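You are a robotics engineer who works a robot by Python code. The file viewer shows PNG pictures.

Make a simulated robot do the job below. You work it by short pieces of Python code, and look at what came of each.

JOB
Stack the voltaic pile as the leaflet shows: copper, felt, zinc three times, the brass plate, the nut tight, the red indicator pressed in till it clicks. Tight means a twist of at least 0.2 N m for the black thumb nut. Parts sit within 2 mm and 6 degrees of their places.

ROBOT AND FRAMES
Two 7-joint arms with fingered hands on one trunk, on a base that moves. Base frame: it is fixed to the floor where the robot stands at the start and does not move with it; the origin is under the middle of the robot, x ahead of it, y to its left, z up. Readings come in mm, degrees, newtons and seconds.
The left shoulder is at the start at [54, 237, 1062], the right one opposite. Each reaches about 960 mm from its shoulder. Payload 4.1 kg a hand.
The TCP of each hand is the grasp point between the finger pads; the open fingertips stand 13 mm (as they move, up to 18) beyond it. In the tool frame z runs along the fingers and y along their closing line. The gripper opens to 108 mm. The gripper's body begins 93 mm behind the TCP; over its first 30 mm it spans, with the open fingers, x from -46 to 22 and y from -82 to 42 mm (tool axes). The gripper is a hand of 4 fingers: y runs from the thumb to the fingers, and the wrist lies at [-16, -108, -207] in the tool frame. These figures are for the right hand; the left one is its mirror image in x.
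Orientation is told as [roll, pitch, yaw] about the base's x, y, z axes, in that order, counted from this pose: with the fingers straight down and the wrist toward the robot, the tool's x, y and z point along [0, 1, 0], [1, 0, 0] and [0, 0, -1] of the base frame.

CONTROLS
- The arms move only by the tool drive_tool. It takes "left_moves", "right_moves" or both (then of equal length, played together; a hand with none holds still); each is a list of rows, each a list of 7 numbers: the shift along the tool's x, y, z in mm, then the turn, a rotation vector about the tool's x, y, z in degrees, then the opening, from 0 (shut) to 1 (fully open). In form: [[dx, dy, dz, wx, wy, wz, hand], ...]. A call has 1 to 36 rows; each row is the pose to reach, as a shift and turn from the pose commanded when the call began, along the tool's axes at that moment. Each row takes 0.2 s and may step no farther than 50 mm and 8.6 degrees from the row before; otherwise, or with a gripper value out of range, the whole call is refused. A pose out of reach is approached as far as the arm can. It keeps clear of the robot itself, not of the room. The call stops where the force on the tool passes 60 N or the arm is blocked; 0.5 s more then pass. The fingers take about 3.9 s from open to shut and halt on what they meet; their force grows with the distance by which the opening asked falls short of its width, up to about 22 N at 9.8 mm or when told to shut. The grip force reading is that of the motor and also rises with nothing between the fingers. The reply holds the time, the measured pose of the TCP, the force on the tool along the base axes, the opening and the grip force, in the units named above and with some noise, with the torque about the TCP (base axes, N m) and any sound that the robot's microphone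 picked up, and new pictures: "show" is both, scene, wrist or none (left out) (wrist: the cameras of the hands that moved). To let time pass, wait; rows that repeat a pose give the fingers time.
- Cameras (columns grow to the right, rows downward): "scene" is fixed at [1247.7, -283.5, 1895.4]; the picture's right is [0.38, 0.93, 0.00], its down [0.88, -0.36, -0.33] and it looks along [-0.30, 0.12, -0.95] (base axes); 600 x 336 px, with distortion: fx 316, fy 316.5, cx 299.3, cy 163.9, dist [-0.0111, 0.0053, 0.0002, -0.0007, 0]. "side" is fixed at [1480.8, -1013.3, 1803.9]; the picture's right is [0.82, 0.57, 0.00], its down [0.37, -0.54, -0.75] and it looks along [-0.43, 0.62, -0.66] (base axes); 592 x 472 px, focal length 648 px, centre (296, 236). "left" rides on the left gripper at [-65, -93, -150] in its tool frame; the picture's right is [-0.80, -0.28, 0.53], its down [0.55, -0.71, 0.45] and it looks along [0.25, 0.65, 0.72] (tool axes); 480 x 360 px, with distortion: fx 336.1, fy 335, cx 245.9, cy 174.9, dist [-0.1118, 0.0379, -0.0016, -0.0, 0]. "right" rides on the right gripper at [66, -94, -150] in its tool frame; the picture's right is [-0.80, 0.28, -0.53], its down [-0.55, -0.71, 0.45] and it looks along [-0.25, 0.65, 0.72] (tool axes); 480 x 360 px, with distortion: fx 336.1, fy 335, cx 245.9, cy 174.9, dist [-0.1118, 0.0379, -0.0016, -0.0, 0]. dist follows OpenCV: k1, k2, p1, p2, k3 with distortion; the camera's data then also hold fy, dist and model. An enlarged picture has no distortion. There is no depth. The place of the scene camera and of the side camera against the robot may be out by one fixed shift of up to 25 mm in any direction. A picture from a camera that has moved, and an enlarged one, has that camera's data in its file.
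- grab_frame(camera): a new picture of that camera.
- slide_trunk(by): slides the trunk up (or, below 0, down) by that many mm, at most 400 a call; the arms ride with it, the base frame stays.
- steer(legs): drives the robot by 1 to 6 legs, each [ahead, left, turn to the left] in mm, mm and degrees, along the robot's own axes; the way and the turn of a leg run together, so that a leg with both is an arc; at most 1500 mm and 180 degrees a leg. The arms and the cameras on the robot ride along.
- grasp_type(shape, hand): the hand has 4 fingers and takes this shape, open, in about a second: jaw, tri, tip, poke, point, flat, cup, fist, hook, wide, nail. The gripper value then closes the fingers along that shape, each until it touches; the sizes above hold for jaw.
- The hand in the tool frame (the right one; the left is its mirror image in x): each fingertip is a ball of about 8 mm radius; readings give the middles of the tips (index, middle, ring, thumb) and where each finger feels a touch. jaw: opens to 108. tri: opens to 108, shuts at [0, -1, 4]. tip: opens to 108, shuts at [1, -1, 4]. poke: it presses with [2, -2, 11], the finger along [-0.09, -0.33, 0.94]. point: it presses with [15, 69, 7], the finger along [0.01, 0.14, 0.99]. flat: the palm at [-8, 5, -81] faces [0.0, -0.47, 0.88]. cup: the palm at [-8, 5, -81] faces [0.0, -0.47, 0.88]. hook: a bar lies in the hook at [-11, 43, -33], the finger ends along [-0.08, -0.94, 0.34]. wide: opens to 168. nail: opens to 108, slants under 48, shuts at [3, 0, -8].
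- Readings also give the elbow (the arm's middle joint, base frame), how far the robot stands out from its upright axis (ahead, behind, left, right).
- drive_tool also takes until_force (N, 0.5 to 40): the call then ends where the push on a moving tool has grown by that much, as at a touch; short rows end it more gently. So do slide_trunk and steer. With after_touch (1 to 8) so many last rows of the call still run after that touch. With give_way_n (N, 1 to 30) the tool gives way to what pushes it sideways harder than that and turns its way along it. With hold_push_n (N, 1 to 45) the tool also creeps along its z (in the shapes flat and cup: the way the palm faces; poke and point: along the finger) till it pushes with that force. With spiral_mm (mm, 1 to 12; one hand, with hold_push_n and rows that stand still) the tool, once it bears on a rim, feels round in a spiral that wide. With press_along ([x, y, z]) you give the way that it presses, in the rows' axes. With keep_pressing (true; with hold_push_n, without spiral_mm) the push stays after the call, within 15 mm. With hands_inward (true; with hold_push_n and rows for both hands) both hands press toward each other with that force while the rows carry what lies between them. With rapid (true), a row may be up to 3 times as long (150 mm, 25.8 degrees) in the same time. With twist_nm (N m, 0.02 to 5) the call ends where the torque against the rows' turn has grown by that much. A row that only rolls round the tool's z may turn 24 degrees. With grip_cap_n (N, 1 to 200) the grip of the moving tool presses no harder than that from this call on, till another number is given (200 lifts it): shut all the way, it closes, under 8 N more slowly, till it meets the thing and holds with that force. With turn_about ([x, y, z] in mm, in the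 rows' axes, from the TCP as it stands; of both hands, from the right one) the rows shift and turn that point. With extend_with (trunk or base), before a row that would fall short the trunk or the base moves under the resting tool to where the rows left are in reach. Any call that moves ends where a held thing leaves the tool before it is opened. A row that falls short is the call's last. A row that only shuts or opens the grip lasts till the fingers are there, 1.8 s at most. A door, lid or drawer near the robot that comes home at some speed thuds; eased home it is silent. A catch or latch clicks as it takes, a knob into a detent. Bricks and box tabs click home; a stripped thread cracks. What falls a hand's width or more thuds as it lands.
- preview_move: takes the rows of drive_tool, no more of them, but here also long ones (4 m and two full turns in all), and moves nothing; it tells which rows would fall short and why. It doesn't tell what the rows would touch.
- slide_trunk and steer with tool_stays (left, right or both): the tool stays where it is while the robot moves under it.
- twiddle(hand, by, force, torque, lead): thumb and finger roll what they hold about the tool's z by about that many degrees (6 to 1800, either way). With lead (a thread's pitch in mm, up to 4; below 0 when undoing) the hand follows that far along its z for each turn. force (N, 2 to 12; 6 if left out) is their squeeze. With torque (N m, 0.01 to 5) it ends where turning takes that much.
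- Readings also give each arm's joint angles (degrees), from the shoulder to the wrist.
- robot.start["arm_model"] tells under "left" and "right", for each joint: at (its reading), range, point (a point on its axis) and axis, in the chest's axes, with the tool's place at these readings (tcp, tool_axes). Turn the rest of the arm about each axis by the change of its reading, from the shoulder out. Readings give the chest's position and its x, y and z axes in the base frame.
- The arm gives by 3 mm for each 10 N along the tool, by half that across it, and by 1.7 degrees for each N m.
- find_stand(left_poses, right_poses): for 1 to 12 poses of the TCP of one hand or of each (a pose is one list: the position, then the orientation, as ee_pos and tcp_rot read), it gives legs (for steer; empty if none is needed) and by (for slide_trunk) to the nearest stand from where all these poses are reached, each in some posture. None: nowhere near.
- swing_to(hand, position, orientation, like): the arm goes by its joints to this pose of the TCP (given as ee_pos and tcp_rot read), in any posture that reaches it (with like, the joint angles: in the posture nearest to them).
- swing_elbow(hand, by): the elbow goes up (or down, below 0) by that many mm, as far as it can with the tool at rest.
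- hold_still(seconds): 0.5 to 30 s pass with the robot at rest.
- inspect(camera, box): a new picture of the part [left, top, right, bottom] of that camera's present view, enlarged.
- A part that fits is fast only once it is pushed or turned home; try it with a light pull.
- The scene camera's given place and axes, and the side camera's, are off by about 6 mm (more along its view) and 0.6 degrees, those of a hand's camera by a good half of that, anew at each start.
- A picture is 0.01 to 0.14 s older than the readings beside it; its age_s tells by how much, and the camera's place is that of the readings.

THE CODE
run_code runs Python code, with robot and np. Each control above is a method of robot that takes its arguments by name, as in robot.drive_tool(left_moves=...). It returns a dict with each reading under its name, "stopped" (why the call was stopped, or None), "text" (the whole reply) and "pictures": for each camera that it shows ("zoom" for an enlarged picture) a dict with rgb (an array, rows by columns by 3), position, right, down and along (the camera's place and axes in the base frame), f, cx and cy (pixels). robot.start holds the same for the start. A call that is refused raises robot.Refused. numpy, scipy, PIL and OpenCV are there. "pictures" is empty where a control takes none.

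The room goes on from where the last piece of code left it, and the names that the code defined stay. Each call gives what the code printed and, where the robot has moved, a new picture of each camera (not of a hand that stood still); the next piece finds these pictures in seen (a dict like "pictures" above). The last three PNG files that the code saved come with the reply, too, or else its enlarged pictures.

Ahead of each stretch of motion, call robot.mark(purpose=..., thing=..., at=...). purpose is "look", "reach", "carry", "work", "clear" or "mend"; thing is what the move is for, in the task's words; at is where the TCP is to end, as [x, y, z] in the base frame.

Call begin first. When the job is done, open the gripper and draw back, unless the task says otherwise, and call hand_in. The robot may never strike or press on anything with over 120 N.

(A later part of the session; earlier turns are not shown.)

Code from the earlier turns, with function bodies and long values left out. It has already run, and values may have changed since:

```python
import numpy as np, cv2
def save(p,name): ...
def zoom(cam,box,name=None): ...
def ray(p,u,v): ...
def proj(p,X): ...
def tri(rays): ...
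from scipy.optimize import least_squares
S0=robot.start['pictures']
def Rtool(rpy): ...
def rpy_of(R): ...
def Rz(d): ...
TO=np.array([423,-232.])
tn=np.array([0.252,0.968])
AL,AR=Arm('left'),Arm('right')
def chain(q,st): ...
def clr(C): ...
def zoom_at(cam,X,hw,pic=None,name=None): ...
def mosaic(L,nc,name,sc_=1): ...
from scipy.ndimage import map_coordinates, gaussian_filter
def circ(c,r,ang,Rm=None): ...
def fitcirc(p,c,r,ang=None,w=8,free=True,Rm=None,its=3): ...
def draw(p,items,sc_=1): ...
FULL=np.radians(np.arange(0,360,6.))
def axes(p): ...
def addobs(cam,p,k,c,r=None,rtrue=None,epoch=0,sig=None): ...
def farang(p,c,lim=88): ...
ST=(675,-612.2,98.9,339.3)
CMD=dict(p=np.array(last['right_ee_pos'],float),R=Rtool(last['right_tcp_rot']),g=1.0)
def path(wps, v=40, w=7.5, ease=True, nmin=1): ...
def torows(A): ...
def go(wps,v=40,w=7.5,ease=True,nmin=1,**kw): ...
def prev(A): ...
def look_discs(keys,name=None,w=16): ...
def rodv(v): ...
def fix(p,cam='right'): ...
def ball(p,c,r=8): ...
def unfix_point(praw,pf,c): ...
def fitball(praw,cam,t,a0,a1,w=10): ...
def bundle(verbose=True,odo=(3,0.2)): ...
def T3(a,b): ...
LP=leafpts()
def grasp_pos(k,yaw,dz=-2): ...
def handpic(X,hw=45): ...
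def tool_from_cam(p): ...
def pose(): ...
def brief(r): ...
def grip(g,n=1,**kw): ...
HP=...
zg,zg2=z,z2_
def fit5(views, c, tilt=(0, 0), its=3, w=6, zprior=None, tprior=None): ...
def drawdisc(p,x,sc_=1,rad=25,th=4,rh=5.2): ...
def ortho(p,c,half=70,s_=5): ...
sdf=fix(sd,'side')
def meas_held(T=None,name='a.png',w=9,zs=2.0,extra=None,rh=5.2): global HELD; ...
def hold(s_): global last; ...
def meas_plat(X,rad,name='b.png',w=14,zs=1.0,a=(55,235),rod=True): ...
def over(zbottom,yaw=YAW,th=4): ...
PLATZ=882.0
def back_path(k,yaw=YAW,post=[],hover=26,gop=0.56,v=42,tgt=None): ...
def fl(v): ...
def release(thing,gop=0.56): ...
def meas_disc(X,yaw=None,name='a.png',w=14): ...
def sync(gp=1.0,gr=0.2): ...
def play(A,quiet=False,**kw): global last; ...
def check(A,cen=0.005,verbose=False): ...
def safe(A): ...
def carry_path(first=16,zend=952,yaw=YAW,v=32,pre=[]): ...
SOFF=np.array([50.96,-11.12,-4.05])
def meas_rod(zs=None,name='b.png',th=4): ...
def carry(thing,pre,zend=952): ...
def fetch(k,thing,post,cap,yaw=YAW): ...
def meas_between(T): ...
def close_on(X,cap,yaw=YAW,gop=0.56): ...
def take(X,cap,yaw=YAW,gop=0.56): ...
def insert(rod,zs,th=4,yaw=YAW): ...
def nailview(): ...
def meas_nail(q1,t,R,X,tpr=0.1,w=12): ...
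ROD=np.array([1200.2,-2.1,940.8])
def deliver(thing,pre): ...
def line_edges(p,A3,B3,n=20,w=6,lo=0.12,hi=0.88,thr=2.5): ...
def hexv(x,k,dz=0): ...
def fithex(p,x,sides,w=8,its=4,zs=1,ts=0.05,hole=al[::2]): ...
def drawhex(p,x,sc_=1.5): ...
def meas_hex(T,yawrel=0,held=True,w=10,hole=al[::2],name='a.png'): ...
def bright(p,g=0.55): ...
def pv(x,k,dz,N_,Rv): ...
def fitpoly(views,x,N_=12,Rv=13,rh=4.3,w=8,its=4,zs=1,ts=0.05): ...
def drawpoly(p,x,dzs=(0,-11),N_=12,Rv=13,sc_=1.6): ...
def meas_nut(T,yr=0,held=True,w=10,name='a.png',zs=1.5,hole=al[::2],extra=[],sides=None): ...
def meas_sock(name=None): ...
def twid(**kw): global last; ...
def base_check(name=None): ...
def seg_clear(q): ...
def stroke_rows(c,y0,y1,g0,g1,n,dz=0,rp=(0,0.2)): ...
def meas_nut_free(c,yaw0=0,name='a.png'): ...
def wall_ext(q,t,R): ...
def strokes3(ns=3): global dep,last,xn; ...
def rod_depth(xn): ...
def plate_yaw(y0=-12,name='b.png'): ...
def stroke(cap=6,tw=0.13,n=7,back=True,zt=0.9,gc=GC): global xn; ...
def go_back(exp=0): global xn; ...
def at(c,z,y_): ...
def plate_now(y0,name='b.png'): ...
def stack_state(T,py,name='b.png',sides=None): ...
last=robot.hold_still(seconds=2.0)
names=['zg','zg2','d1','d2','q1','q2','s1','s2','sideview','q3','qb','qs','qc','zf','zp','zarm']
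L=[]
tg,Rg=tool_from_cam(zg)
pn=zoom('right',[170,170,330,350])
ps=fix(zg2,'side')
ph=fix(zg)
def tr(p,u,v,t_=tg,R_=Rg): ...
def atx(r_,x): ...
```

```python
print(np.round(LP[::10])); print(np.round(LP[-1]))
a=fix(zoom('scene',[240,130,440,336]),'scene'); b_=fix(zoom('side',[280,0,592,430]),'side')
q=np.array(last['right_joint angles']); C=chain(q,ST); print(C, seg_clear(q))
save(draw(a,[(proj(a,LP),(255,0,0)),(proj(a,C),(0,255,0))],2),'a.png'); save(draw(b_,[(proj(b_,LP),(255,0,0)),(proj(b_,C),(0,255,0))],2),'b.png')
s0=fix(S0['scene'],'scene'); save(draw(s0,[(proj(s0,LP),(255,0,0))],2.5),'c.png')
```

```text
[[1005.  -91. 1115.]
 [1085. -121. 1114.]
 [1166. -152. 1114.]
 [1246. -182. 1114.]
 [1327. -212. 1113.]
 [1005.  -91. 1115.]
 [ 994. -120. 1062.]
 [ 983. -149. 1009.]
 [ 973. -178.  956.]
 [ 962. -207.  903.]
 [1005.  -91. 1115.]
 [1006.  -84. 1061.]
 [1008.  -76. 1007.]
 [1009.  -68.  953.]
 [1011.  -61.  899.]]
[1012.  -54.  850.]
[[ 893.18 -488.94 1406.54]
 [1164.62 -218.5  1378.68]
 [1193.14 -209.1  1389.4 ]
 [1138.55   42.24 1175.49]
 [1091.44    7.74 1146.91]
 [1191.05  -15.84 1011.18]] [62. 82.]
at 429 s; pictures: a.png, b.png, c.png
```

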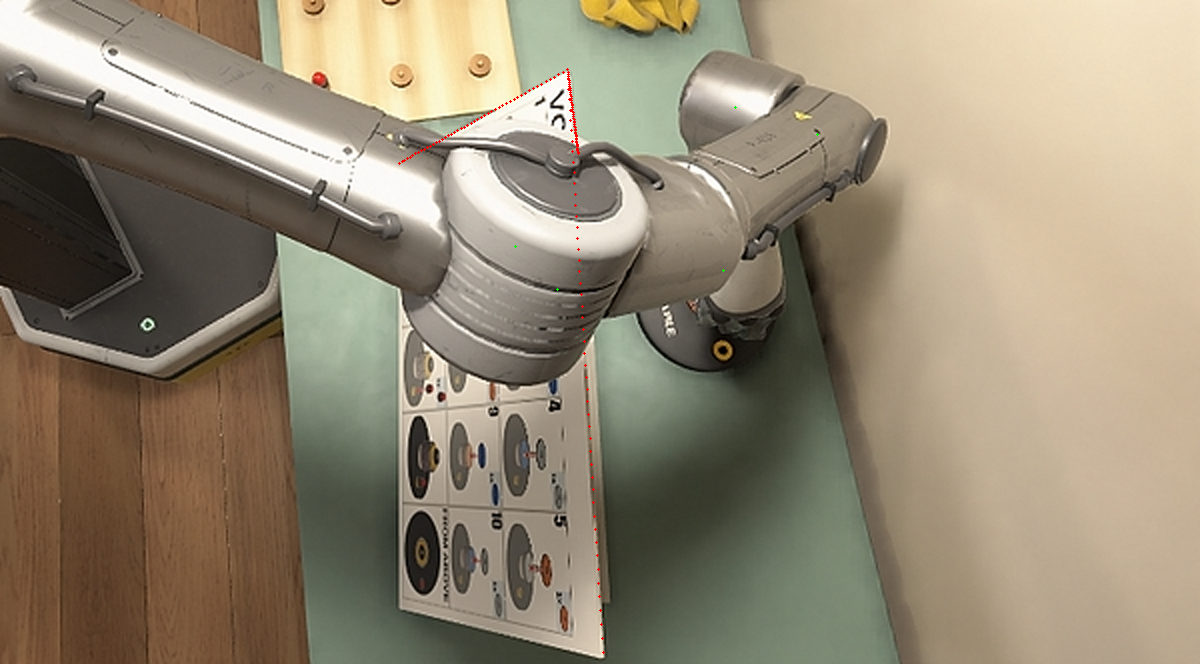

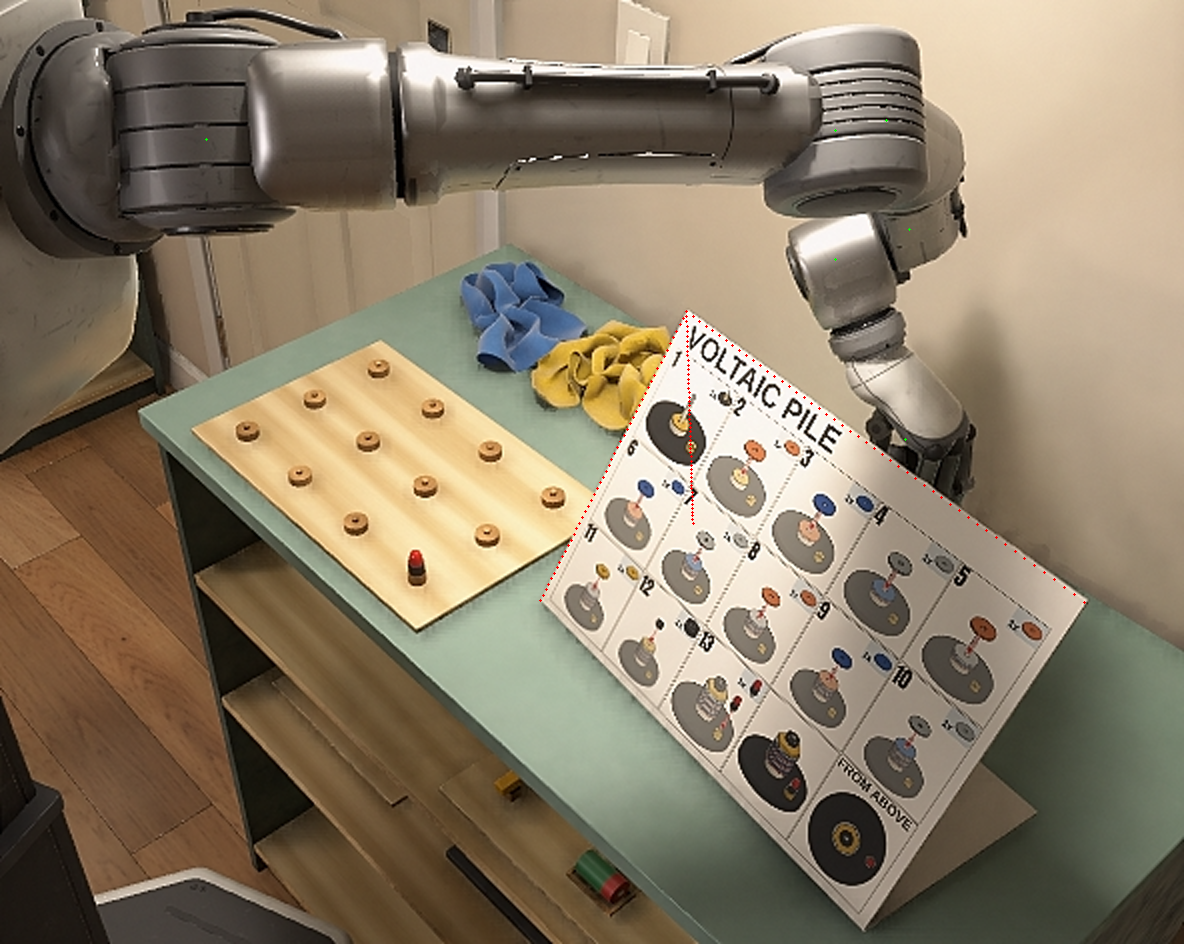

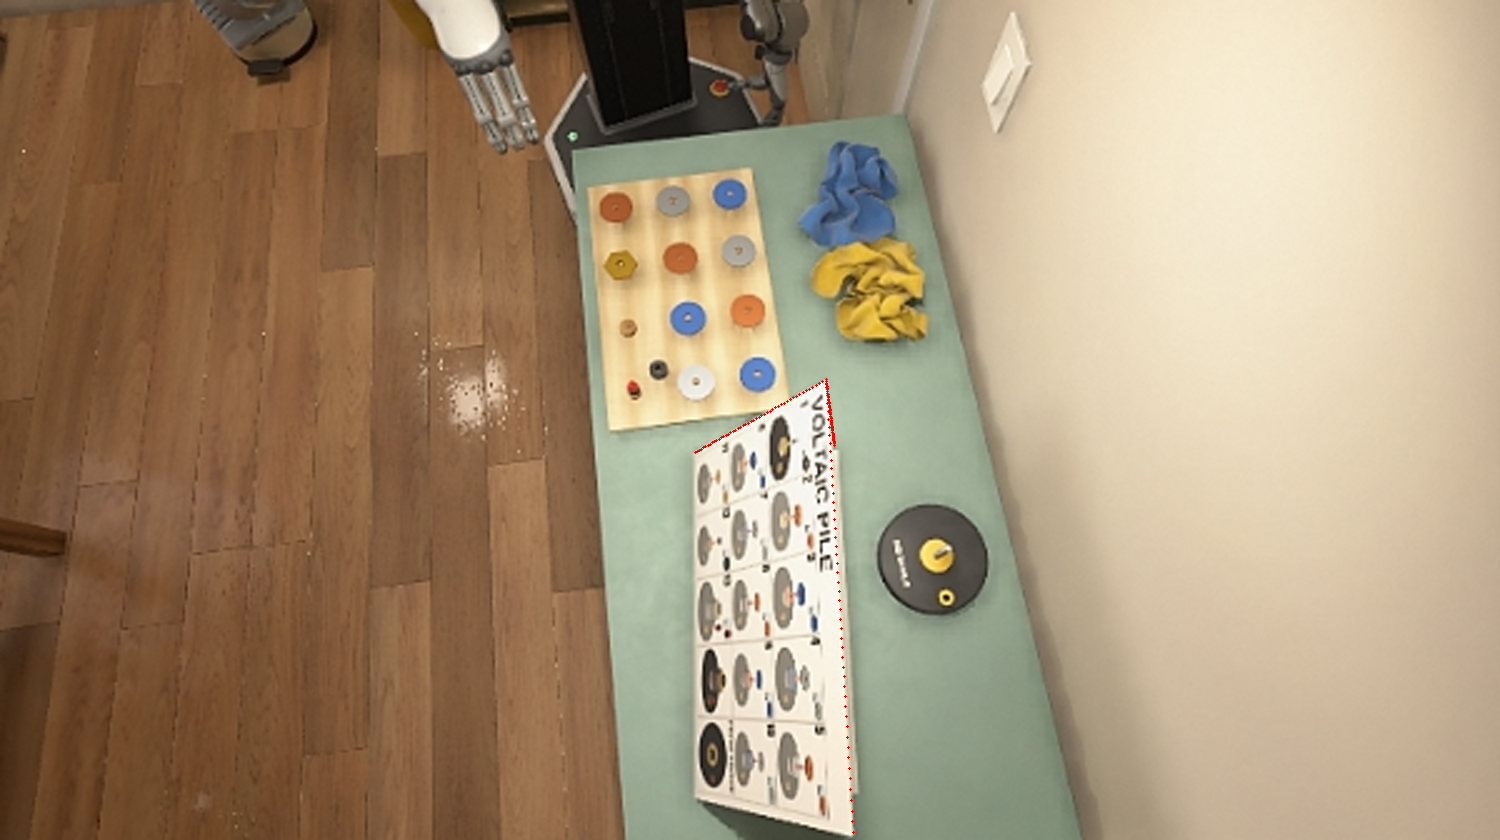

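```python
from scipy.spatial import cKDTree
T0,T1=LP[0],LP[49]; BF=LP[99]; BB=LP[149]; E_=T1-T0
u_=np.linspace(0,1,85)[:,None,None]; v_=np.linspace(0,1,40)[None,:,None]
LD=np.vstack([(T0+u_*E_+v_*(BF-T0)).reshape(-1,3),(T0+u_*E_+v_*(BB-T0)).reshape(-1,3)]); LT=cKDTree(LD)
def cylgap(c0,d,lo,hi,rad,P=LD):
    v=P-c0; s_=v@d; rr=np.linalg.norm(v-s_[:,None]*d,axis=1); a=np.maximum(lo-s_,s_-hi); b=rr-rad
    return np.min(np.hypot(np.maximum(0,a),np.maximum(0,b))+np.minimum(0,np.maximum(a,b)))
def cylwall(c0,d,lo,hi,rad):
    dn=d[:2]@tn; return 540-((c0[:2]-TO)@tn+max(lo*dn,hi*dn)+rad*np.sqrt(max(0,1-dn*dn)))
def capsp(P,rs,n=7):
    P=np.array(P,float); out=[]
    for i in range(len(P)-1):
        for s_ in np.linspace(0,1,n): out.append(np.r_[P[i]+(P[i+1]-P[i])*s_,rs[i]+(rs[i+1]-rs[i])*s_])
    return np.array(out)
FING=np.vstack([capsp([[-0.5,-17,3],[0.5,-31,-17],[2,-40,-54]],[8.5,11,12.5]),capsp([[0,16,4.5],[2,31,-10],[5,44,-36],[10,36,-85]],[8.5,10,11,11]),
  capsp([[-10,36,-85],[-10,28,-41],[-10,0,-45]],[11,11,10]),capsp([[-30,34,-88],[-29,24,-44],[-28,-3,-50]],[11,11,10])])
SOCK=np.r_[ROD[:2],PLATZ]+SOFF
def stackgap(t,R,F=None,rod=None):
    F=FING if F is None else F; rod=ROD if rod is None else rod
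    P=F[:,:3]@R.T+t; rr=np.linalg.norm(P[:,:2]-rod[:2],axis=1); g=[]
    for rad,zt in((25.5,918.5),(24,925.5),(13,938.5),(4,941),(75,870)):
        a=rr-rad; b=P[:,2]-zt; g.append(np.hypot(np.maximum(0,a),np.maximum(0,b))+np.minimum(0,np.maximum(a,b))-F[:,3])
    return np.min(g)
def armgaps(q,t,R,st=None):
    C=chain(q,ST if st is None else st); d6=(C[3]-C[4])/65; d7=(C[5]-C[4])/170; Lf=np.linalg.norm(C[3]-C[2]); df=(C[3]-C[2])/Lf
    cy=[(C[4],d6,-50,106,42),(C[4],d7,-45,55,44),(C[4],d7,55,150,36),(C[2],df,0,Lf,45)]
    H=HP@R.T+t
    return np.array([min(cylgap(*c) for c in cy),LT.query(H)[0].min(),min(cylwall(C[4],d6,-50,106,30),cylwall(*cy[1]),cylwall(*cy[3]),540-((H[:,:2]-TO)@tn).max())])
def Rpose(yaw,rho=0,pit=0):  # rho: top leans to +x tool; pit: top leans to +y tool
    return Rtool([0,0,yaw])@rodv([0,-rho,0])@rodv([pit,0,0])
print((Rpose(0,10,0)@[0,0,-100]),(Rpose(0,0,10)@[0,0,-100]),SOCK)
qnow=np.array(last['right_joint angles'])
def mani(t,R,st=None):
    st=ST if st is None else st; o=np.array([st[0],st[1],1055+st[3]])
    return AR.manifold(Rz(st[2]).T@(t-o),Rz(st[2]).T@R,[qnow,qnow+[0,0,0,0,-30,-20,-40],qnow+[0,0,0,0,100,-100,-40]])
for yaw in(20,30,38,45,55,70,90,105,118):
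    for rho in(-10,0,10):
        R=Rpose(yaw,rho); t=np.r_[SOCK[:2],893]-R@[-0.5,-0.6,4]
        M=mani(t,R)
        if not M: print(yaw,rho,'stack %.1f'%stackgap(t,R),'unreachable'); continue
        G=np.array([np.r_[AR.swivel(q),armgaps(q,t,R)] for q in M]); i=np.argmin(abs(G[:,0]-45)); j=np.argmax(G[:,1:].min(1))
        print(yaw,rho,'stack %.1f'%stackgap(t,R),'sw45:',np.round(G[i]),np.round(M[i]),'best',np.round(G[j]),'sw range',np.round([G[:,0].min(),G[:,0].max()]))
```

```text
[ 0.   17.36 98.48] [17.36  0.   98.48] [1251.16  -13.22  877.95]
20 -10 stack -3.0 sw45: [ 46. -12.  45.  62.] [  45.   80.  -87.   78. -136.   46.  -54.] best [ 97. -10.  45.  62.] sw range [ 11. 114.]
20 0 stack -7.1 sw45: [46. 11. 54. 61.] [  51.   77.  -93.   73. -126.   52.  -66.] best [14. 14. 54. 61.] sw range [ 14. 108.]
20 10 stack -11.4 sw45: [45. 38. 54. 56.] [  56.   72. -100.   66. -118.   57.  -76.] best [17. 39. 54. 56.] sw range [ 17. 106.]
30 -10 stack 2.1 sw45: [ 46. -17.  45.  57.] [  40.   82.  -81.   79. -139.   40.  -62.] best [ 99. -14.  45.  57.] sw range [  7. 123.]
30 0 stack -2.1 sw45: [43.  1. 53. 55.] [  51.   79.  -95.   75. -130.   45.  -70.] best [11.  3. 53. 55.] sw range [ 11. 116.]
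30 10 stack -7.2 sw45: [46. 23. 54. 51.] [  53.   75.  -95.   70. -125.   54.  -81.] best [14. 25. 54. 51.] sw range [ 14. 109.]
38 -10 stack 6.4 sw45: [ 45. -18.  47.  54.] [  39.   83.  -82.   79. -140.   33.  -67.] best [ 91. -16.  47.  54.] sw range [  4. 144.]
38 0 stack 2.3 sw45: [45. -5. 54. 51.] [  47.   80.  -89.   76. -133.   41.  -76.] best [96. -2. 54. 51.] sw range [ 10. 119.]
38 10 stack -2.6 sw45: [44. 12. 56. 48.] [  53.   76.  -96.   73. -128.   49.  -83.] best [11. 15. 56. 48.] sw range [ 11. 112.]
45 -10 stack 10.1 sw45: [ 46. -20.  49.  52.] [  35.   84.  -77.   78. -139.   28.  -76.] best [ 93. -17.  49.  52.] sw range [  9. 159.]
45 0 stack 6.1 sw45: [46. -8. 56. 49.] [  43.   81.  -84.   77. -135.   37.  -83.] best [93. -5. 56. 49.] sw range [  6. 128.]
45 10 stack 1.4 sw45: [46.  4. 58. 46.] [  49.   78.  -91.   75. -132.   46.  -88.] best [ 9.  6. 58. 46.] sw range [  9. 115.]
55 -10 stack 14.1 sw45: [ 45. -17.  37.  50.] [  33.   84.  -76.   74. -132.   18.  -92.] best [ 81. -15.  37.  50.] sw range [ 21. 145.]
55 0 stack 11.6 sw45: [ 46. -11.  42.  48.] [  39.   83.  -81.   76. -135.   30.  -93.] best [94. -8. 42. 48.] sw range [  4. 147.]
55 10 stack 7.1 sw45: [46. -4. 46. 46.] [  46.   80.  -87.   77. -136.   41.  -95.] best [94. -2. 46. 46.] sw range [  8. 122.]
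70 -10 stack 14.1 sw45: [27. -9. 25. 51.] [  53.   83. -107.   71. -144.    0.  -80.] best [27. -9. 25. 51.] sw range [10. 27.]
70 0 stack 14.0 sw45: [ 45. -10.  24.  51.] [  37.   84.  -81.   72. -124.   16. -116.] best [81. -7. 24. 51.] sw range [ 19. 114.]
70 10 stack 13.9 sw45: [ 44. -10.  21.  50.] [  43.   82.  -85.   77. -138.   29. -106.] best [90. -8. 21. 50.] sw range [  5. 125.]
90 -10 stack 14.1 sw45: [22.  9. 10. 41.] [  53.   80. -108.   64. -162.  -17.  -77.] best [ 8. 11. 10. 41.] sw range [ 1. 22.]
90 0 stack 14.0 sw45: [23. -1.  1. 42.] [  58.   81. -112.   73. -163.   -2.  -80.] best [18.  0.  1. 42.] sw range [ 8. 23.]
90 10 stack 13.9 sw45: [ 44. -11.   3.  44.] [  37.   84.  -82.   72. -118.   10. -143.] best [71. -8.  3. 44.] sw range [26. 71.]
105 -10 stack 11.2 sw45: [16. 34. 10. 34.] [  54.   76. -112.   54. -161.  -32.  -86.] best [16. 34. 10. 34.] sw range [-4. 16.]
105 0 stack 8.7 sw45: [21. 14.  3. 37.] [  56.   80. -112.   66. -163.  -16.  -92.] best [ 0. 16.  3. 37.] sw range [ 0. 21.]
105 10 stack 4.3 sw45: [26. -5.  2. 40.] [  56.   82. -108.   74. -164.   -1.  -99.] best [24. -4.  2. 40.] sw range [10. 26.]
118 -10 stack 4.3 sw45: [10. 59. 17. 33.] [  54.   72. -114.   44. -164.  -46.  -91.] best [10. 59. 17. 33.] sw range [-13.  10.]
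118 0 stack 0.1 sw45: [17. 33.  4. 36.] [  57.   77. -115.   58. -163.  -29. -100.] best [-2. 34.  4. 36.] sw range [-2. 17.]
118 10 stack -4.6 sw45: [24.  5.  5. 39.] [  55.   81. -108.   69. -164.  -14. -109.] best [ 2.  8.  5. 39.] sw range [ 2. 24.]
at 429 s; pictures: none, as the robot has not moved
```

```python
def ikq(t,R,q0=None,st=None):
    st=ST if st is None else st; o=np.array([st[0],st[1],1055+st[3]])
    return AR.ik(Rz(st[2]).T@(t-o),Rz(st[2]).T@R,qnow if q0 is None else q0,60)
for zb in(890,897):
  for pit in(0,6,12,18):
    res=[]
    for yaw in range(-45,66,5):
        for rho in range(-20,31,5):
            R=Rpose(yaw,rho,pit); t=np.r_[SOCK[:2],zb]-R@[-0.5,-0.6,4]; sg=stackgap(t,R)
            if sg<0: continue
            q,e=ikq(t,R)
            if e>1: continue
            g=armgaps(q,t,R); res.append([min(sg*4,g[0],g[1]+10,g[2]),yaw,rho,sg,*g,AR.swivel(q),*q])
    res=np.array(res); res=res[np.argsort(-res[:,0])]
    print('ball z',zb,'pitch',pit)
    for r_ in res[:3]: print('   ',np.round(r_).astype(int).tolist())
    n_=res[res[:,1]<0]
    if len(n_): print('  neg',np.round(n_[0]).astype(int).tolist())
```

```text
ball z 890 pitch 0
    [2, 45, 10, 1, 4, 58, 46, 35, 61, 76, -110, 74, -129, 41, -81]
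    [2, 55, 20, 0, 3, 49, 45, 33, 63, 73, -113, 74, -133, 45, -89]
    [1, 50, 15, 0, 5, 58, 45, 34, 62, 74, -111, 74, -130, 43, -86]
ball z 890 pitch 6
    [17, 55, 10, 6, 17, 63, 44, 36, 59, 77, -109, 70, -118, 32, -102]
    [17, 60, 15, 5, 17, 55, 44, 35, 61, 76, -111, 70, -121, 34, -104]
    [15, 50, 5, 6, 15, 60, 45, 36, 58, 78, -109, 70, -115, 29, -98]
  neg [-43, -45, 10, 0, 87, 55, -43, 56, 52, 58, -96, 23, -79, 82, -63]
ball z 890 pitch 12
    [30, 60, -5, 8, 41, 66, 44, 45, 43, 81, -98, 63, -64, 15, -158]
    [30, 65, -5, 8, 32, 63, 44, 48, 39, 81, -92, 62, -59, 16, -170]
    [30, 55, -5, 8, 35, 62, 44, 42, 47, 81, -103, 63, -71, 15, -145]
  neg [-20, -45, 5, 0, 92, 54, -20, 54, 51, 66, -94, 38, -79, 73, -54]
ball z 890 pitch 18
    [25, 30, -15, 6, 29, 53, 52, 44, 41, 82, -95, 63, -69, 17, -123]
    [25, 35, -15, 6, 26, 54, 49, 47, 37, 82, -91, 63, -62, 17, -136]
    [24, 35, -10, 6, 43, 55, 48, 46, 43, 81, -95, 61, -71, 22, -128]
  neg [-11, -40, 5, 0, 89, 56, -11, 54, 49, 69, -92, 43, -76, 67, -59]
ball z 897 pitch 0
    [6, 50, 15, 2, 6, 59, 45, 35, 62, 75, -111, 75, -130, 43, -86]
    [5, 45, 10, 2, 5, 59, 46, 36, 61, 76, -110, 75, -129, 41, -81]
    [4, 55, 20, 2, 4, 50, 45, 34, 64, 74, -113, 75, -132, 45, -90]
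ball z 897 pitch 6
    [19, 50, 10, 5, 22, 62, 44, 38, 60, 77, -108, 70, -116, 36, -99]
    [18, 55, 10, 7, 18, 64, 44, 36, 60, 78, -109, 71, -117, 32, -102]
    [18, 45, 5, 4, 19, 59, 45, 38, 58, 79, -107, 70, -115, 33, -94]
  neg [-43, -45, 10, 1, 93, 55, -43, 55, 53, 59, -96, 25, -79, 82, -62]
ball z 897 pitch 12
    [42, 60, -5, 15, 42, 67, 44, 45, 45, 82, -99, 64, -65, 16, -157]
    [41, 65, 0, 15, 41, 64, 44, 42, 50, 81, -104, 64, -72, 17, -154]
    [38, 65, -5, 15, 38, 63, 44, 48, 40, 82, -93, 63, -59, 16, -169]
  neg [-20, -45, 5, 1, 98, 55, -20, 54, 51, 67, -94, 40, -79, 73, -54]
ball z 897 pitch 18
    [43, 45, -10, 12, 43, 59, 44, 49, 39, 82, -91, 61, -61, 22, -148]
    [42, 50, -5, 12, 59, 62, 42, 48, 43, 81, -94, 60, -67, 26, -148]
    [42, 65, 0, 13, 65, 73, 42, 49, 44, 79, -94, 58, -66, 27, -164]
  neg [0, -45, 0, 1, 87, 54, 0, 53, 50, 72, -92, 50, -80, 64, -48]
at 429 s; pictures: none, as the robot has not moved
```

```python
LED=np.array([845.9,-279.5,870.0]); Rp=Rpose(-14,4,4); op=rpy_of(Rp); PIN=np.array([-0.3,-0.7,3.8])
tgrasp=LED+[0,0,7.5]-Rp@PIN; hov=tgrasp+[0,0,30]
p0=CMD['p'].copy()
A=path([(p0+[0,0,20],-14,0.42),([1160,9,968],-14,0.40),([1020,38,958],-10,0.36),([912,8,940],-10,0.33),([848,-150,930],-14,0.31),(hov+[0,22,10],op,0.30),(hov,op,0.30)],v=42)
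safe(A); print(len(A),op,tgrasp)
print(robot.preview_move(right_moves=torows(A))['text'][:400])
robot.mark(purpose='reach',thing='red indicator',at=fl(tgrasp))
r=play(A)
h1=fix(handpic(LED+[0,0,10],40)); s1=fix(zoom_at('side',LED+[0,0,40],50,sdf),'side'); c1=fix(zoom_at('scene',LED+[0,0,20],30),'scene')
mosaic([bright(h1,0.8)['rgb'],s1['rgb'],c1['rgb']],3,'a.png')
```

```text
rows 17 hand-leaf 33 arm-axis-leaf 101 wall 31 end sw 77 e 0.2
17 [ -4.01   3.99 -14.28] [ 846.97 -279.19  881.21]
every row is in reach
right fingertips at the last pose, as now bent (base frame): [[876.0, -285.0, 903.0], [844.0, -284.0, 961.0], [838.0, -299.0, 971.0], [815.0, -273.0, 909.0]]
t 433.8 pos [ 847.02 -278.47  910.75] [ -3.67   3.98 -14.19] err [ 0.05  0.72 -0.46] F [-0.8, -0.2, 0.7] T [0.0, 0.03, 0.04] w 32.9 ff 0.2 stopped None
   q [  61.   44. -102.  114. -109.   91.   22.] sw 77 clr [172, 152, 129, 258, 165] tips [[0.6, 24.5, 4.9], [-8.9, -3.6, -50.8], [-2.1, -25.0, 3.0]]
    {'stops so far': '1, the hardest at 114 N'}
at 434 s; pictures: scene, right, side, a.png
```

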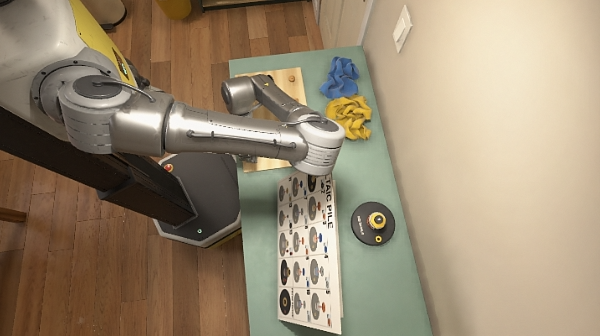

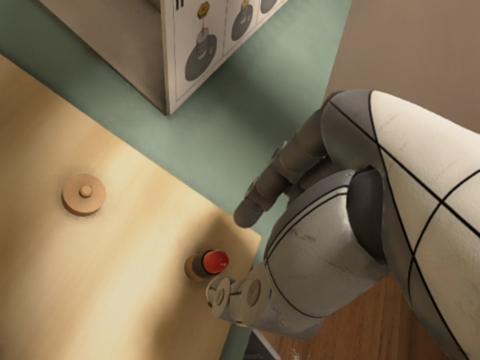

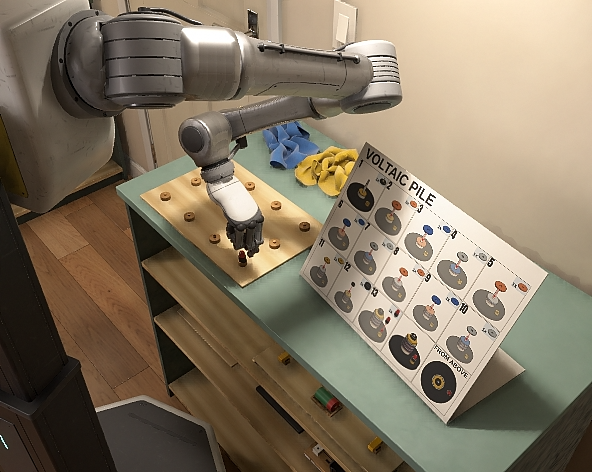

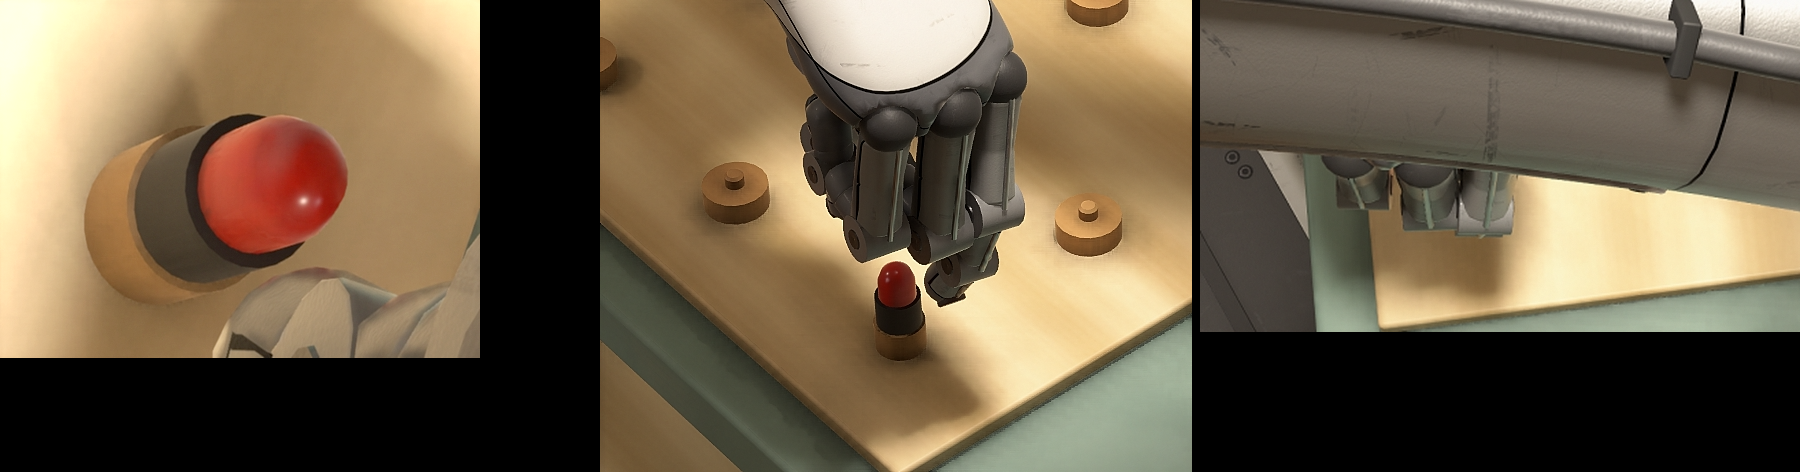

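```python
LG=dict(h=12.0,hs=18.8,rd=6.5,rb=8.0,rp=4.0,lp=8.0)
def led_sdf(P,G=LG):
    rr=np.hypot(P[...,0],P[...,1]); z=P[...,2]
    return np.minimum(np.minimum(np.maximum(rr-G['rb'],np.abs(z-G['h']/2)-G['h']/2),np.hypot(rr,z-np.clip(z,8,G['hs']))-G['rd']),np.maximum(rr-G['rp'],np.abs(z+G['lp']/2)-G['lp']/2))
def led_contour(x,o,G=LG,pin=False):
    Rm=rodv([x[3],x[4],0]); ol=Rm.T@(o-x[:3]); an=np.radians(np.arange(0,360,7.5)); P=[];Tn=[]
    tg_=np.stack([-np.sin(an),np.cos(an),0*an],1)
    for r_,z_ in [(G['rb'],G['h']),(G['rb'],0),(G['rd'],G['h'])]+([(G['rp'],-G['lp'])] if pin else []): P.append(circ([0,0,z_],r_,an)); Tn.append(tg_)
    a0=np.arctan2(ol[1],ol[0]); dd=np.hypot(*ol[:2])
    for r_,z0,z1 in [(G['rb'],1,G['h']-1),(G['rd'],G['h']+1,G['hs'])]+([(G['rp'],-G['lp']+1,-1)] if pin else []):
        for sg in(1,-1):
            a=a0+sg*np.arccos(min(1,r_/dd)); zz=np.linspace(z0,z1,7); P.append(np.stack([r_*np.cos(a)+0*zz,r_*np.sin(a)+0*zz,zz],1)); Tn.append(np.tile([0,0,1.],(7,1)))
    c=np.array([0,0,G['hs']]); d=ol-c; D=np.linalg.norm(d); d/=D; a=np.cross(d,[0,0,1.]); a/=np.linalg.norm(a); B=np.array([a,np.cross(d,a),d]).T
    P.append(circ(c+d*G['rd']**2/D,G['rd']*np.sqrt(1-(G['rd']/D)**2),an,B)); Tn.append(tg_@B.T)
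    P=np.vstack(P); Tn=np.vstack(Tn); v=ol-P; v/=np.linalg.norm(v,axis=1)[:,None]
    vis=led_sdf(P[:,None]+v[:,None]*np.arange(0,35,0.5)[None,:,None],G).min(1)>-0.03
    return P@Rm.T+x[:3],Tn@Rm.T,vis
def occl(P,o,S):
    v=o-P; L=np.linalg.norm(v,axis=1); v/=L[:,None]; w=S[None,:,:3]-P[:,None]; s_=np.maximum(0,(w*v[:,None]).sum(2))
    return (np.linalg.norm(w-s_[...,None]*v[:,None],axis=2)<S[None,:,3]).any(1)
def fit_led(pics,x,w=10,its=5,S=None,ts=None,zs=None,pin=False,freeG=()):
    x=np.array(x,float); x0=x.copy(); G=dict(LG); ims=[gaussian_filter(p['rgb'].astype(float),(0.8,0.8,0)) for p in pics]
    for it in range(its):
        D=[]
        for p,im in zip(pics,ims):
            sc_=np.linalg.norm(p['position']-x[:3])/p['f']; ww=max(2.5,w*0.1/sc_/(1+it)); ss=np.arange(-ww,ww+.01,0.25)
            P,Tn,vis=led_contour(x,p['position'],G,pin)
            if S is not None: vis&=~occl(P,p['position'],S)
            U=proj(p,P); tt=proj(p,P+0.1*Tn)-U; tt/=np.linalg.norm(tt,axis=1)[:,None]; nn=np.stack([tt[:,1],-tt[:,0]],1); I=[];E=[]; H,W_=im.shape[:2]
            for i in np.where(vis)[0]:
                pts=U[i]+ss[:,None]*nn[i]
                if pts.min()<1 or pts[:,0].max()>W_-2 or pts[:,1].max()>H-2: continue
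                v=gaussian_filter(np.stack([map_coordinates(im[...,k],[pts[:,1],pts[:,0]],order=1) for k in range(3)],1),(2,0)); g=np.linalg.norm(np.gradient(v,axis=0),axis=1)*4
                j=np.argmax(g*np.exp(-(ss/ww)**2*0.7))
                if g[j]>2.5 and 1<j<len(ss)-2: I.append(i); E.append(pts[j])
            D.append((p,np.array(I,int),np.array(E).reshape(-1,2),nn[I],sc_))
        def f(y):
            G2=dict(G); G2.update(zip(freeG,y[5:])); r=[]
            for p,I,E,nn,sc_ in D:
                if len(I): r+=list(((proj(p,led_contour(y,p['position'],G2,pin)[0][I])-E)*nn).sum(1)*sc_)
            if ts: r+=list((y[3:5]-x0[3:5])/ts*0.1)
            if zs: r.append((y[2]-x0[2])/zs*0.1)
            return np.array(r)
        s_=least_squares(f,np.r_[x,[G[k] for k in freeG]],loss='soft_l1' if it<2 else 'cauchy',f_scale=0.08); x=s_.x[:5]; G.update(zip(freeG,s_.x[5:]))
    if freeG: print({k:round(float(G[k]),2) for k in freeG})
    return x,int((abs(s_.fun)<0.12).sum()),len(s_.fun)
def draw_led(p,x,sc_=1.5,pin=False):
    P,_,vis=led_contour(x,p['position'],LG,pin); return draw(p,[(proj(p,P[vis]),(0,255,0))],sc_)
s1=fix(zoom_at('side',LED+[0,0,10],16,sdf),'side'); hb=bright(h1,0.7)
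xh,n,N=fit_led([hb],np.r_[LED,0,0],w=20,zs=0.3,ts=1); print('hand',xh,n,N)
xh2,n,N=fit_led([hb],xh,w=4,freeG=('h','hs','rd'),ts=0.3); print('hand',xh2,n,N)
xs_,n,N=fit_led([bright(s1,0.7)],np.r_[LED,0,0],w=15,zs=0.1,ts=0.5,freeG=('h','hs','rd','rb')); print('side',xs_,n,N)
mosaic([draw_led(hb,xh),draw_led(bright(s1,0.7),xs_,1.2)],2,'a.png')
t,R=pose(); print('in tool',R.T@(xh[:3]-t))
```

```text
hand [ 844.59 -280.44  869.      0.01   -0.35] 122 140
{'h': 12.13, 'hs': 18.04, 'rd': 6.57}
hand [ 844.57 -280.41  869.05   -0.02   -0.29] 131 139
{'h': 11.97, 'hs': 18.41, 'rd': 6.51, 'rb': 7.99}
side [ 845.69 -279.74  870.     -0.03   -0.32] 132 141
in tool [ 0.18  1.03 41.86]
at 434 s; pictures: a.png
```

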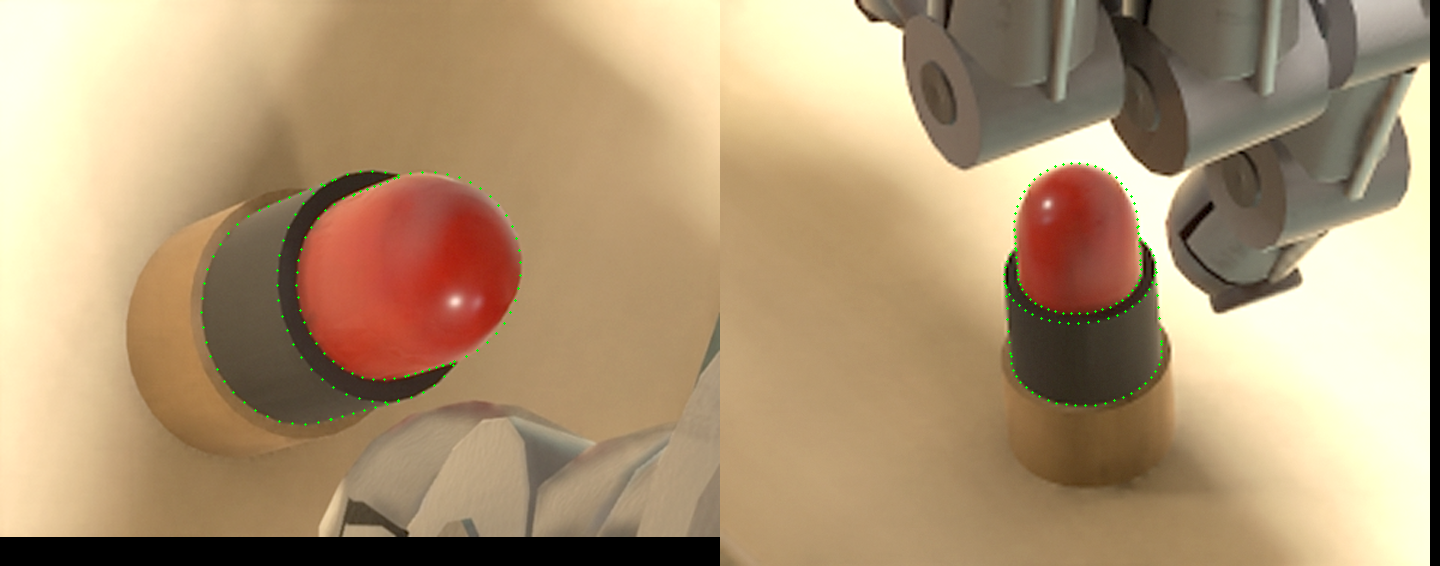

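```python
LG['hs']=18.1
tgrasp=xh[:3]+[0,0,7.0]-Rp@PIN
r=go([(tgrasp+[0,0,14],op,0.27),(tgrasp,op,0.23)],v=10,until_force=4)
t,R=pose()
def fsph(r,t,R):
    a=np.array(r['right_fingertips'][0]); b=np.array(r['right_fingertips'][3])
    S=np.vstack([capsp([b,b+[1,-13,-20],[2,-42,-54]],[9,11.5,13]),capsp([a,a+[2,15,-14]],[8.5,10])]); S[:,:3]=S[:,:3]@R.T+t; return S
hb=bright(fix(handpic(xh[:3]+[0,0,10],50)),0.7)
xh,n,N=fit_led([hb],xh,w=15,zs=0.5,ts=0.5,S=fsph(r,t,R)); print('hand',xh,n,N,'grip point in tool',R.T@(xh[:3]+[0,0,7]-t))
s1=fix(zoom_at('side',LED+[0,0,15],25,sdf),'side')
tp=np.array(r['right_fingertips'])[[0,3]]@R.T+t
mosaic([draw_led(hb,xh),draw(hb,[(ball(hb,tp[0]),(255,0,0)),(ball(hb,tp[1]),(255,0,0))],1.5),bright(s1,0.7)['rgb']],3,'a.png')
```

```text
t 435.8 pos [ 846.   -280.23  877.68] [ -3.7    4.06 -14.13] err [ 0.34 -0.11 -2.03] F [-0.6, -1.1, -0.2] T [-0.01, 0.05, -0.02] w 25.9 ff 0.1 stopped None
   q [  59.   41. -104.  110. -111.   89.   21.] sw 77 clr [154, 132, 113, 248, 153] tips [[1.0, 18.3, 3.7], [-9.5, -3.9, -52.0], [-0.7, -19.1, 2.1]]
    {'stops so far': '1, the hardest at 114 N'}
hand [ 844.05 -277.26  874.36    0.68   -2.57] 49 90 grip point in tool [ 2.17 -2.87 -3.63]
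at 436 s; pictures: scene, right, side
```

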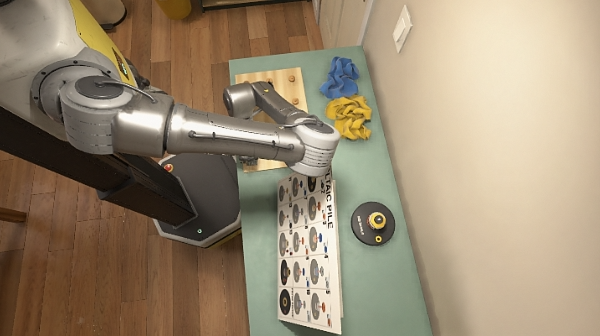

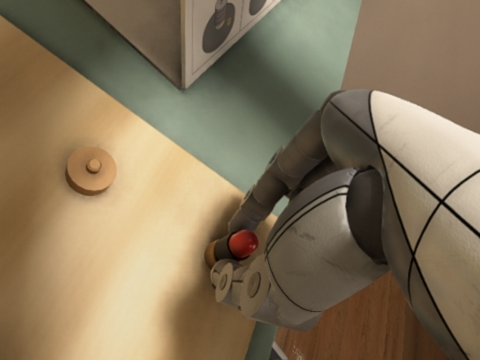

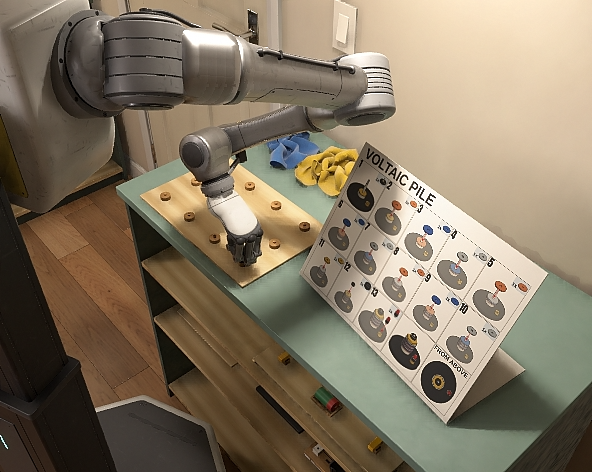

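```python
def meas_led(x0,name='b.png',ts=0.5,pin=False,hw=46,starts=((0,0,0),(0,0,-1.5),(0,0,1.5))):
    t,R=pose(); hb=bright(fix(handpic(x0[:3]+[0,0,8],hw)),0.65); S=fsph(last,t,R); best=None
    for d in starts:
        x,n,N=fit_led([hb],x0+np.r_[d,0,0],w=12,its=4,zs=0.05,ts=0.1,S=S,pin=pin)
        x,n,N=fit_led([hb],x,w=5,its=4,zs=1.5,ts=ts,S=S,pin=pin)
        if best is None or n>best[1]: best=(x,n,N)
    x=best[0]; ax_=rodv([x[3],x[4],0])[:,2]
    print('LED',x,best[1:],'grip point in tool',R.T@(x[:3]+7*ax_-t),'axis in tool (deg)',np.degrees((R.T@ax_)[:2]),'tcp',t)
    tp=np.array(last['right_fingertips'])[[0,3]]@R.T+t
    mosaic([draw_led(hb,x,pin=pin),draw(hb,[(ball(hb,tp[0]),(255,0,0)),(ball(hb,tp[1]),(255,0,0))],1.5)],2,name); return x
xh=meas_led(np.array([844.6,-280.4,869,0,0]))
```

```text
LED [ 844.71 -278.33  871.75    2.81   -0.41] (58, 88) grip point in tool [ 1.12 -1.75 -1.01] axis in tool (deg) [-6.5  -3.76] tcp [ 846.   -280.23  877.68]
at 436 s; pictures: b.png
```

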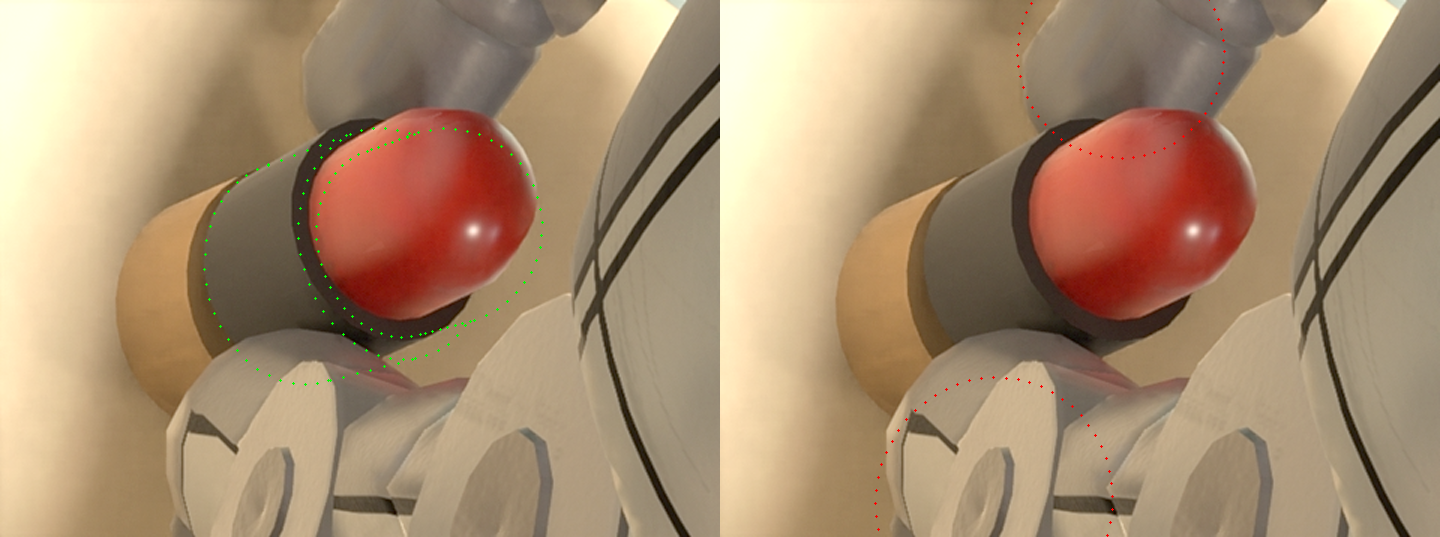

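```python
def red_init(p,x):
    im=p['rgb'].astype(float); m=((im[...,0]>1.75*im[...,1])&(im[...,0]>1.8*im[...,2])&(im[...,1]<1.45*im[...,2]+12)&(im[...,0]>45)).astype(np.uint8)
    m=cv2.morphologyEx(m,cv2.MORPH_OPEN,np.ones((5,5),np.uint8)); cs=cv2.findContours(m,cv2.RETR_EXTERNAL,cv2.CHAIN_APPROX_NONE)[0]; Mo=cv2.moments(cv2.convexHull(max(cs,key=cv2.contourArea)))
    Rm=rodv([x[3],x[4],0]); P=np.vstack([circ([0,0,12],6.5,FULL)]+[circ([0,0,18.1+6.5*np.sin(a)],6.5*np.cos(a),FULL) for a in np.radians(np.arange(0,90,10))])@Rm.T+x[:3]
    Mm=cv2.moments(cv2.convexHull(proj(p,P).astype(np.float32))); du=Mo['m10']/Mo['m00']-Mm['m10']/Mm['m00']; dv=Mo['m01']/Mo['m00']-Mm['m01']/Mm['m00']
    dep=(P.mean(0)-p['position'])@p['along']; y=x.copy(); y[:3]+=(du*p['right']+dv*p['down'])*dep/p['f']; return y
def meas_led(x0,name='b.png',ts=0.5,pin=False,hw=46):
    t,R=pose(); h0=fix(handpic(x0[:3]+[0,0,8],hw)); hb=bright(h0,0.65); S=fsph(last,t,R); S[:,3]+=1; best=None
    x0=red_init(h0,np.array(x0,float))
    for du,dv in((0,0),(-0.7,0),(0.5,0.5),(0.5,-0.5)):
        x,n,N=fit_led([hb],x0+np.r_[du*hb['right']+dv*hb['down'],0,0],w=9,its=4,zs=0.3,ts=ts/2,S=S,pin=pin)
        x,n,N=fit_led([hb],x,w=5,its=4,zs=2,ts=ts,S=S,pin=pin)
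        if best is None or n>best[1]: best=(x,n,N)
    x=best[0]; ax_=rodv([x[3],x[4],0])[:,2]
    print('LED',x,best[1:],'grip point in tool',R.T@(x[:3]+7*ax_-t),'axis in tool (deg)',np.degrees((R.T@ax_)[:2]),'tcp',t)
    tp=np.array(last['right_fingertips'])[[0,3]]@R.T+t
    mosaic([draw_led(hb,x,pin=pin),draw(hb,[(ball(hb,tp[0]),(255,0,0)),(ball(hb,tp[1]),(255,0,0))],1.5)],2,name); return x
xh=meas_led(np.array([844.6,-280.4,869,0,0]),ts=0.2)
```

```text
LED [ 845.1  -279.08  870.44   -0.06    4.5 ] (121, 130) grip point in tool [ 1.06 -0.6   0.24] axis in tool (deg) [-2.54  0.29] tcp [ 846.   -280.23  877.68]
at 436 s; pictures: b.png
```

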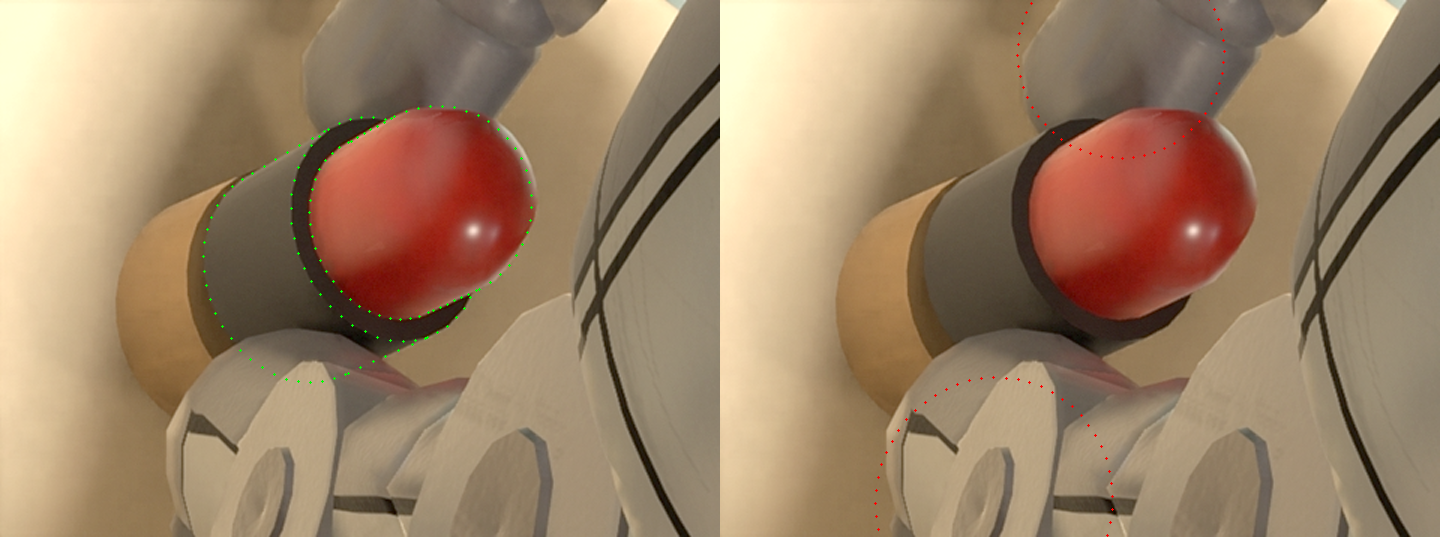

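```python
t,R=pose(); h0=fix(handpic(xh[:3]+[0,0,4],46)); hb=bright(h0,0.65); S=fsph(last,t,R)
for ts in(0.01,0.5):
    x,n,N=fit_led([hb],red_init(h0,np.array([844.6,-280.4,869,0,0])),w=8,its=6,zs=3,ts=ts,S=S); print(x,n,N,R.T@(x[:3]+[0,0,7]-t))
    if ts==0.01: xv=x
d=hb['position']-xh[:3]; a0=np.degrees(np.arctan2(d[1],d[0])); an=a0+np.arange(-85,25,5.)
xo,n,N=fit5([(hb,[(9,0,an),(9,-10,an)])],xv[:3],w=10,its=5,zprior=(869,1),tprior=0.01); print('holder',xo,n,N)
s1=bright(fix(zoom_at('side',LED+[0,0,12],22,sdf),'side'),0.7)
mosaic([draw_led(hb,xv),draw(hb,[(proj(hb,circ(xo[:3],9,FULL)),(0,255,0)),(proj(hb,circ(xo[:3]-[0,0,10],9,FULL)),(0,255,255))],1.5),draw_led(s1,xs_,1.15)],3,'c.png')
print(last['text'])
```

```text
[ 845.77 -278.38  871.77   -0.      0.  ] 91 117 [ 1.67 -0.75 -1.15]
[ 845.11 -279.11  870.41   -0.1     4.49] 120 133 [ 0.89 -1.12  0.29]
holder [ 840.27 -273.83  880.93    0.      0.  ] 45 46
t: 435.8
left_ee_pos: [467.2, -570.0, 691.7]
left_tcp_rot: [-23.7, 40.9, 129.2]
left_ft_force: [0.0, -0.4, 0.0]
left_wrist_torque: [0.02, 0.02, -0.02]
left_width: 107.6
left_finger_force: 0.1
left_shape: jaw
left_fingertips: [[-8.7, 60.9, 3.9], [10.5, 62.5, 3.8], [28.1, 61.1, -0.2], [6.8, -60.0, 2.2]]
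left_joint angles: [-47.4, 7.5, -14.1, 106.3, 21.2, -52.6, 35.9]
left_elbow: [456.4, -851.3, 1119.3]
right_ee_pos: [845.3, -277.7, 878.8]
right_tcp_rot: [-3.5, 4.1, -14.1]
right_ft_force: [-0.6, -1.1, -0.2]
right_wrist_torque: [-0.01, 0.05, -0.02]
right_width: 25.9
right_finger_force: 0.1
right_shape: tip
right_fingertips: [[1.0, 18.3, 3.7], [-9.5, -3.9, -52.0], [-26.5, -7.8, -60.2], [-0.7, -19.1, 2.1]]
right_joint angles: [58.7, 41.4, -103.5, 110.1, -111.1, 89.1, 21.2]
right_elbow: [1025.5, -157.7, 1257.5]
right joints allow a turn about the tool's z of: [170.0, -90.0]
trunk travel left (down, up): [-904.0, 36.0]
robot x, y, heading: [672.0, -615.1, 98.9]
stands out: [480.0, 289.0, 351.0, 496.0]
chest position: [673.6, -610.9, 1395.1]
chest axes: [[-0.1549, 0.9879, -0.0013], [-0.9879, -0.1549, 0.0002], [0.0, 0.0013, 1.0]]
stops so far: 1, the hardest at 114 N
at 436 s; pictures: none, as the robot has not moved
```

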